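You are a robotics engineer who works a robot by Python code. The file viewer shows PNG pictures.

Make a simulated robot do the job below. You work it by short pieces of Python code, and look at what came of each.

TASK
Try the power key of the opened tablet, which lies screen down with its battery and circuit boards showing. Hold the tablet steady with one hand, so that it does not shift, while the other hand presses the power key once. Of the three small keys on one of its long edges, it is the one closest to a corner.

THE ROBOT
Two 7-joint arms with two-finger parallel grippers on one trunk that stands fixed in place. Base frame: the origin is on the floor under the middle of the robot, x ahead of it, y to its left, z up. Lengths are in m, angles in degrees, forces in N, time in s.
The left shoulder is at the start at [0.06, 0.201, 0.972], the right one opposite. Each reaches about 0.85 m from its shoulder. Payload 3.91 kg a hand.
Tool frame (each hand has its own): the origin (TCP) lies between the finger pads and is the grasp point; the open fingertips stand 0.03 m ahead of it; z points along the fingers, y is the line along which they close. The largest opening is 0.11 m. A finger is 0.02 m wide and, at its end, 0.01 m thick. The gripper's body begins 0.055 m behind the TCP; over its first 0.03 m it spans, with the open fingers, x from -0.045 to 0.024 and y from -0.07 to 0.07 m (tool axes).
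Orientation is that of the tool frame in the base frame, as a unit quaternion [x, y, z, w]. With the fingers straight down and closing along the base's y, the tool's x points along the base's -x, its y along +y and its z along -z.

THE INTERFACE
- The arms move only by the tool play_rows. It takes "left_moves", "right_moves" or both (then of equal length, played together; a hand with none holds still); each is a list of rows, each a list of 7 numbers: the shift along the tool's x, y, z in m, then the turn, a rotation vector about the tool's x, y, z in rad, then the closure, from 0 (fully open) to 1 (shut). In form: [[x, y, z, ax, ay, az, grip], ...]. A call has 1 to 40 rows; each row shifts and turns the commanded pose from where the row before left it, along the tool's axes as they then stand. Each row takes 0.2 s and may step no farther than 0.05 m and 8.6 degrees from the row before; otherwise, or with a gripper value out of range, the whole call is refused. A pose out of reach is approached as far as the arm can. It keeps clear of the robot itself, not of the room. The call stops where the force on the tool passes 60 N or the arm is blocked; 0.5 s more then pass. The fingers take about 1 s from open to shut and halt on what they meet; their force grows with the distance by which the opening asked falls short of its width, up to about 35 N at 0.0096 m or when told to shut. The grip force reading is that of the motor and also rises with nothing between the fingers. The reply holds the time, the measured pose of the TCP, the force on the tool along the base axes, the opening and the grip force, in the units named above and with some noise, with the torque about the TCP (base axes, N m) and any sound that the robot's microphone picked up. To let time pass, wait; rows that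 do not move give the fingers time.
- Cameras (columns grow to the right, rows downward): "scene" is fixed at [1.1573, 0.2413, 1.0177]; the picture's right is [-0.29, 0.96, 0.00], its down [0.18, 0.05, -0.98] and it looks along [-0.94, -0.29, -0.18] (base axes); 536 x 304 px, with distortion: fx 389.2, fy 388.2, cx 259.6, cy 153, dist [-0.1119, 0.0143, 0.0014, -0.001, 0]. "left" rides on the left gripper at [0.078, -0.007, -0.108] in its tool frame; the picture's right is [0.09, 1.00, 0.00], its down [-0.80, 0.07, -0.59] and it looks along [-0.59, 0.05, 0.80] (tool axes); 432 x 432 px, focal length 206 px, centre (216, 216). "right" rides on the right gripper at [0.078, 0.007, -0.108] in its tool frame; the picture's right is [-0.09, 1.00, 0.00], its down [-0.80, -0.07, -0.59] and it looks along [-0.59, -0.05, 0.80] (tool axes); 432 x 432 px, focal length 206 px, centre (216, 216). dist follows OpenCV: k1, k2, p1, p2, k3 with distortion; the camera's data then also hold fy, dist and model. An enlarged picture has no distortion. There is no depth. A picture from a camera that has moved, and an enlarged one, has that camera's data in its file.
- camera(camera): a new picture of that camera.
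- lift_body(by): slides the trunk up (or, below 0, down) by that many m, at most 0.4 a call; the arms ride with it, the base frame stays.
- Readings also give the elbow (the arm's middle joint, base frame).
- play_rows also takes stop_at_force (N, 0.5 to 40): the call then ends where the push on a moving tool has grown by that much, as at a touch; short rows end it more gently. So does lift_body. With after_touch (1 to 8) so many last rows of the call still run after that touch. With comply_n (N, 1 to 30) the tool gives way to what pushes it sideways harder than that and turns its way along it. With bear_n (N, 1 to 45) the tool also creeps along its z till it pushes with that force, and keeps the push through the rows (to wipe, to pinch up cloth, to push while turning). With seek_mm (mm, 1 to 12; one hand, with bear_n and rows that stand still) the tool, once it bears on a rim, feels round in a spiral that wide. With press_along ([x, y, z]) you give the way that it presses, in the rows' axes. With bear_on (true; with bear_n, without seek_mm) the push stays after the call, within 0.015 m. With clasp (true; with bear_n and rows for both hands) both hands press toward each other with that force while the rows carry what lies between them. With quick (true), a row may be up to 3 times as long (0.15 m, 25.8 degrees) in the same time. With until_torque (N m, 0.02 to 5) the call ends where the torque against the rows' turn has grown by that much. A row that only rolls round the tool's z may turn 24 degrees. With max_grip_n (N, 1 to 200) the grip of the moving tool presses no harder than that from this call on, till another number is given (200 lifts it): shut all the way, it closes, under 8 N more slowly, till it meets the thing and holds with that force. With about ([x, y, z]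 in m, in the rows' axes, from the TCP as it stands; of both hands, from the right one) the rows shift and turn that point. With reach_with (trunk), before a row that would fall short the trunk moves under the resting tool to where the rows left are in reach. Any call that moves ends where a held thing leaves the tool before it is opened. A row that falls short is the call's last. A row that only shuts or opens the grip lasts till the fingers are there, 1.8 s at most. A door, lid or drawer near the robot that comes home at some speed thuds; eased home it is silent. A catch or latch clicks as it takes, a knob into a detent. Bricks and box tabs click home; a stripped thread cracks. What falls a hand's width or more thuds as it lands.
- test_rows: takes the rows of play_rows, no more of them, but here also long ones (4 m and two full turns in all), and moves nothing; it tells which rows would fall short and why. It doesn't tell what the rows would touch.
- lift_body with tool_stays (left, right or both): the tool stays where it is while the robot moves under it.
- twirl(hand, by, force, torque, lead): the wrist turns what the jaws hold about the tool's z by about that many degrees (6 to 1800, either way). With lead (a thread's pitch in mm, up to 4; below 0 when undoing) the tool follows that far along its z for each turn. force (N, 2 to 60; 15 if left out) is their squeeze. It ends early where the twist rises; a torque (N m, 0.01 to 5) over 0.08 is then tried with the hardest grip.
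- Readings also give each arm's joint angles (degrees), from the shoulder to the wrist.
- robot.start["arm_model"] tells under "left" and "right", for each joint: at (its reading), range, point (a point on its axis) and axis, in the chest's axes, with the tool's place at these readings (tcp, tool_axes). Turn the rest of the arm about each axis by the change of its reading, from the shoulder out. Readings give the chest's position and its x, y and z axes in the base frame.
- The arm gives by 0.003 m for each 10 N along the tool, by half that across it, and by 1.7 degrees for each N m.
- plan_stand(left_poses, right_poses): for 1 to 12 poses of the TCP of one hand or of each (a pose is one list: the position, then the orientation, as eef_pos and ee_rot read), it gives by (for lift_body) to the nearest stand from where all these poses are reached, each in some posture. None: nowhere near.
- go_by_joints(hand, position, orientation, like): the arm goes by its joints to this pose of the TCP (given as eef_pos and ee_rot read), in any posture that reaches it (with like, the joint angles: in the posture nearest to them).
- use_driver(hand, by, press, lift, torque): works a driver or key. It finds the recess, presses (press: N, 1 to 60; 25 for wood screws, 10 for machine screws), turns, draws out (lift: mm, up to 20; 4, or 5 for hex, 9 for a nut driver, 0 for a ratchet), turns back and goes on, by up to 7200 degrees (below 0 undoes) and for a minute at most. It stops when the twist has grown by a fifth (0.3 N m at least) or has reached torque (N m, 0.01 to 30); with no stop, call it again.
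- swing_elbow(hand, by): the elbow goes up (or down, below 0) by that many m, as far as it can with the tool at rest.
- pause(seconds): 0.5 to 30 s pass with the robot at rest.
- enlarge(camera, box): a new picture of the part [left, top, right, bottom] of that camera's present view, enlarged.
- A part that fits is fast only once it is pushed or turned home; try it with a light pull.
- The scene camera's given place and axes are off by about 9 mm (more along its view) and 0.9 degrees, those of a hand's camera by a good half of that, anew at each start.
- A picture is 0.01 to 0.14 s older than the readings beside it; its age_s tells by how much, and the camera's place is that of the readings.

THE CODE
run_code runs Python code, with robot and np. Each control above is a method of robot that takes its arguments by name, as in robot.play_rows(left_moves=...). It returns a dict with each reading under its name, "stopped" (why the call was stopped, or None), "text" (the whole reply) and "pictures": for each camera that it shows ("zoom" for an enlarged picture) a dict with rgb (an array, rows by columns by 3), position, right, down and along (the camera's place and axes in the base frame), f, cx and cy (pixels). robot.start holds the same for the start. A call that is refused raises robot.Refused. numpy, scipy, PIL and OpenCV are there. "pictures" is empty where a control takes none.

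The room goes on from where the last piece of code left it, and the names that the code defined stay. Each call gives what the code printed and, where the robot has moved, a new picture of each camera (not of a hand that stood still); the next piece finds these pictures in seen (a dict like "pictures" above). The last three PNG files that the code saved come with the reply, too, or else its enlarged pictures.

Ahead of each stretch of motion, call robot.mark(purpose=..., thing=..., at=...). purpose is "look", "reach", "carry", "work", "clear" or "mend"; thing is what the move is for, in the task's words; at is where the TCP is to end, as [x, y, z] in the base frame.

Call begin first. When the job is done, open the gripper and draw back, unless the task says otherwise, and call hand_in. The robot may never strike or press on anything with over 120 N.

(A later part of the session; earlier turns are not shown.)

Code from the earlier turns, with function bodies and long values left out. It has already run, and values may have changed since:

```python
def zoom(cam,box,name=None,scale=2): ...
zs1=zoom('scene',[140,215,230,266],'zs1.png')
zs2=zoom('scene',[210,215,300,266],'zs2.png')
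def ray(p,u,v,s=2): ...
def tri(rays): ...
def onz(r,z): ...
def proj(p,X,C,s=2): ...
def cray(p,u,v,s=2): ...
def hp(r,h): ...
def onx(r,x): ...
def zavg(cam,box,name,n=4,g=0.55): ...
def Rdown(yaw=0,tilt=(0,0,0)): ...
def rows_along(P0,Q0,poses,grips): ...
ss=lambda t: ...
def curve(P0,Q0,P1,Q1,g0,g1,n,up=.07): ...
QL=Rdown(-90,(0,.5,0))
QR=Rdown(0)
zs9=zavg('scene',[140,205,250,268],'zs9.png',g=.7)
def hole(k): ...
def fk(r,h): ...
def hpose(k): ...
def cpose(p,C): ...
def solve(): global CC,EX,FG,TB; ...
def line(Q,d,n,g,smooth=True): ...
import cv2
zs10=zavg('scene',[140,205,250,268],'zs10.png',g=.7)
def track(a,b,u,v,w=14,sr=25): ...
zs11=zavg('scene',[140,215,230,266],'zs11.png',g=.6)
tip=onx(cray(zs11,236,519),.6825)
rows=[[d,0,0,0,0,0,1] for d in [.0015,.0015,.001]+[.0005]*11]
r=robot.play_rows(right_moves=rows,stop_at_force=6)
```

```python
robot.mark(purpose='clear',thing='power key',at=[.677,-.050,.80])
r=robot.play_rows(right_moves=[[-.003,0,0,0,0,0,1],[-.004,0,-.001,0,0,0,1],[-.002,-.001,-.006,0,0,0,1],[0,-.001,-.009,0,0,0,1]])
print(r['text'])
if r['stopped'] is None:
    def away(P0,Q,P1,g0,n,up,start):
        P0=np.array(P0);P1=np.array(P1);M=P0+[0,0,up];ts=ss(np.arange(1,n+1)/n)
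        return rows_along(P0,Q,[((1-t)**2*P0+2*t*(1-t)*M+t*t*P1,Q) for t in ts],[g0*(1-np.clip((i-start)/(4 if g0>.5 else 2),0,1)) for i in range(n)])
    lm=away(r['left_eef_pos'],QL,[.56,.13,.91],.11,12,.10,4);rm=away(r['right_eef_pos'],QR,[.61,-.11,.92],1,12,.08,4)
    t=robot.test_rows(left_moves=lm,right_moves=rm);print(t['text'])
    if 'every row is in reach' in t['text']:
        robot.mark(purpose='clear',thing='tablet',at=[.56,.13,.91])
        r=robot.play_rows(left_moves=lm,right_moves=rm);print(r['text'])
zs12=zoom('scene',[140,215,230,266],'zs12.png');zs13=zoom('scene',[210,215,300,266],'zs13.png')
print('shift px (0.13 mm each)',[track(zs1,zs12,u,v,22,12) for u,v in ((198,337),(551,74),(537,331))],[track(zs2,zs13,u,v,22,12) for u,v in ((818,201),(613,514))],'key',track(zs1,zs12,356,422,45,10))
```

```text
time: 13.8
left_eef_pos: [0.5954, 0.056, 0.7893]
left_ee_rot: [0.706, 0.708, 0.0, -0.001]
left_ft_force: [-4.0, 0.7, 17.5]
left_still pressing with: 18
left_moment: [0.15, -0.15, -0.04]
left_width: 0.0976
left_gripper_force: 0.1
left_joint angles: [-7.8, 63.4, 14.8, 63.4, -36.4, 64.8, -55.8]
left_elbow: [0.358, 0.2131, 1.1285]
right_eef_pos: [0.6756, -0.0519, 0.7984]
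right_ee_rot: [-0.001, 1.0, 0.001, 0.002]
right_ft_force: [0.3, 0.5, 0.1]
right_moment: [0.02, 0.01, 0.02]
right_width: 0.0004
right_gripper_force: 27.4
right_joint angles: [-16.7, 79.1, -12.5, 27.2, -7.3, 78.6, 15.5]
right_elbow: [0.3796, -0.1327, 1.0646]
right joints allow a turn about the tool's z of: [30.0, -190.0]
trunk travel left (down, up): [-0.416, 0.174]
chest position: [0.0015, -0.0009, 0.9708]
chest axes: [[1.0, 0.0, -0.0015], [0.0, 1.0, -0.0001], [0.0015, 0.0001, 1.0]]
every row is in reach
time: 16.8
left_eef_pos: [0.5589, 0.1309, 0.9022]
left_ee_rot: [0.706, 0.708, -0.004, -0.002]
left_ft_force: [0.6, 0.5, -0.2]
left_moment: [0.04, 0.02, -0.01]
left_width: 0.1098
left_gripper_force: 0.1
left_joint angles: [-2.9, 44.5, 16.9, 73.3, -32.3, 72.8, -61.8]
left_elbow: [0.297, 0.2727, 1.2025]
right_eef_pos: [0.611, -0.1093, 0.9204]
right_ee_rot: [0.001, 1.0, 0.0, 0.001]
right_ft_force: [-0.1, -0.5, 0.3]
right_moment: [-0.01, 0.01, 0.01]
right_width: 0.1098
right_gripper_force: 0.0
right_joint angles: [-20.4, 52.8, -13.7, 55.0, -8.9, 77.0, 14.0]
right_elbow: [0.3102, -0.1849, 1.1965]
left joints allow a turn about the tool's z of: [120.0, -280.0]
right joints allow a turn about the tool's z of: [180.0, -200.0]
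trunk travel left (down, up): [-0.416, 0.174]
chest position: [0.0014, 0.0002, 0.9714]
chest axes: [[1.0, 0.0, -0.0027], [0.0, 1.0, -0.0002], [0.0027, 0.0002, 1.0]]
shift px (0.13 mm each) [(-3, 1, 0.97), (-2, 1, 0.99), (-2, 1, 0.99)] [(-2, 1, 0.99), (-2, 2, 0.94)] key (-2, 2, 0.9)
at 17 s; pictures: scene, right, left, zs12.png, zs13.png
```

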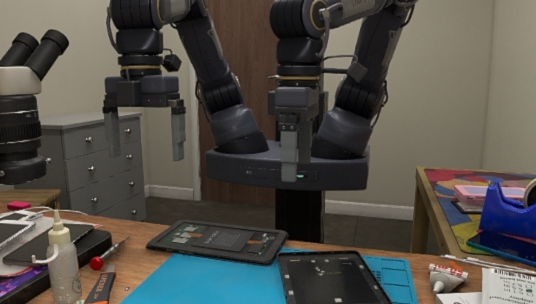

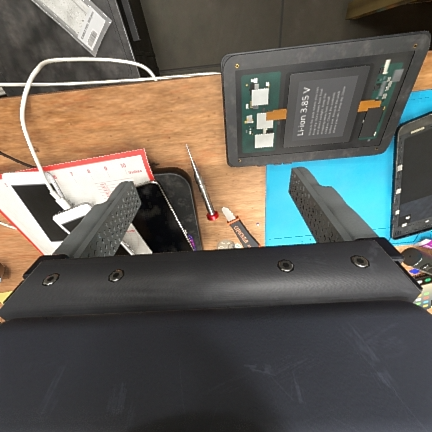

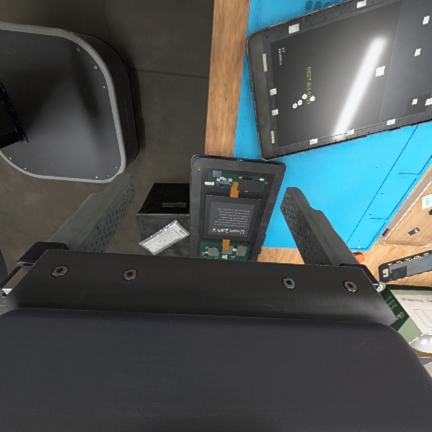

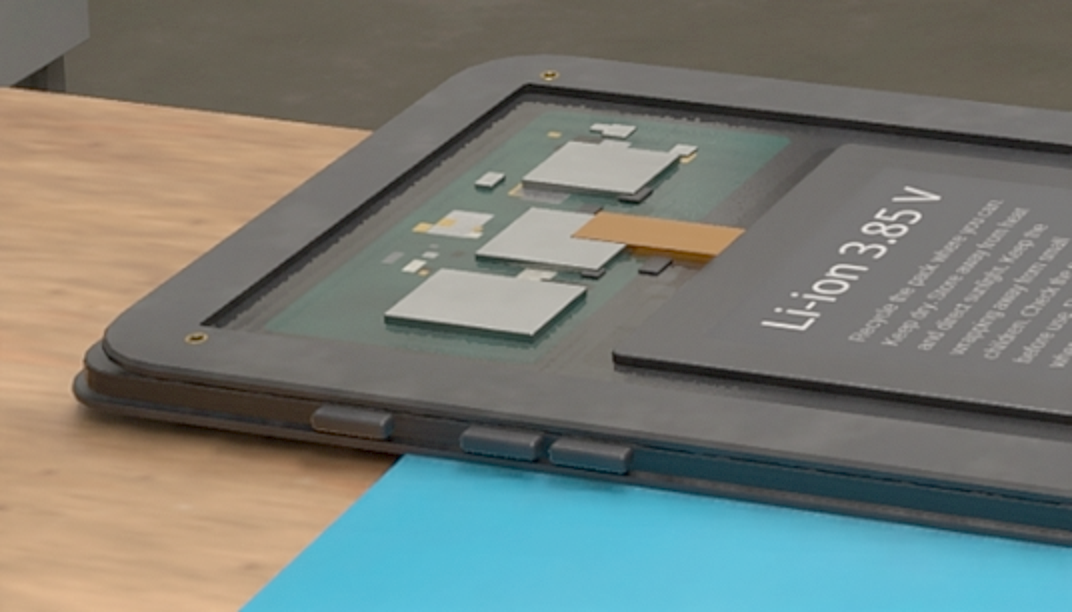

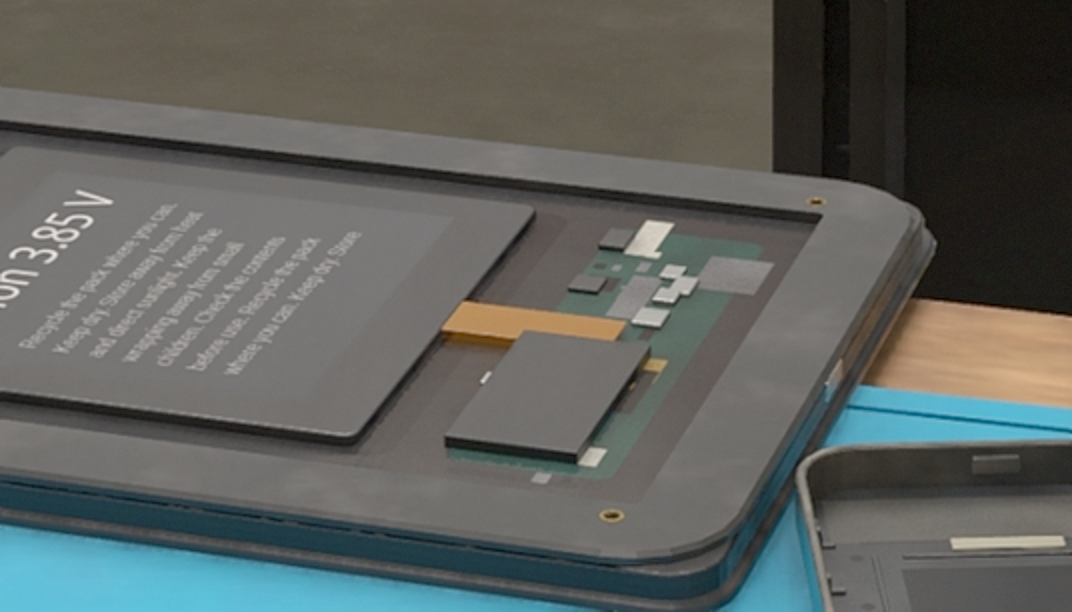

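Request:
hand_in()

```text
Handed in.
```

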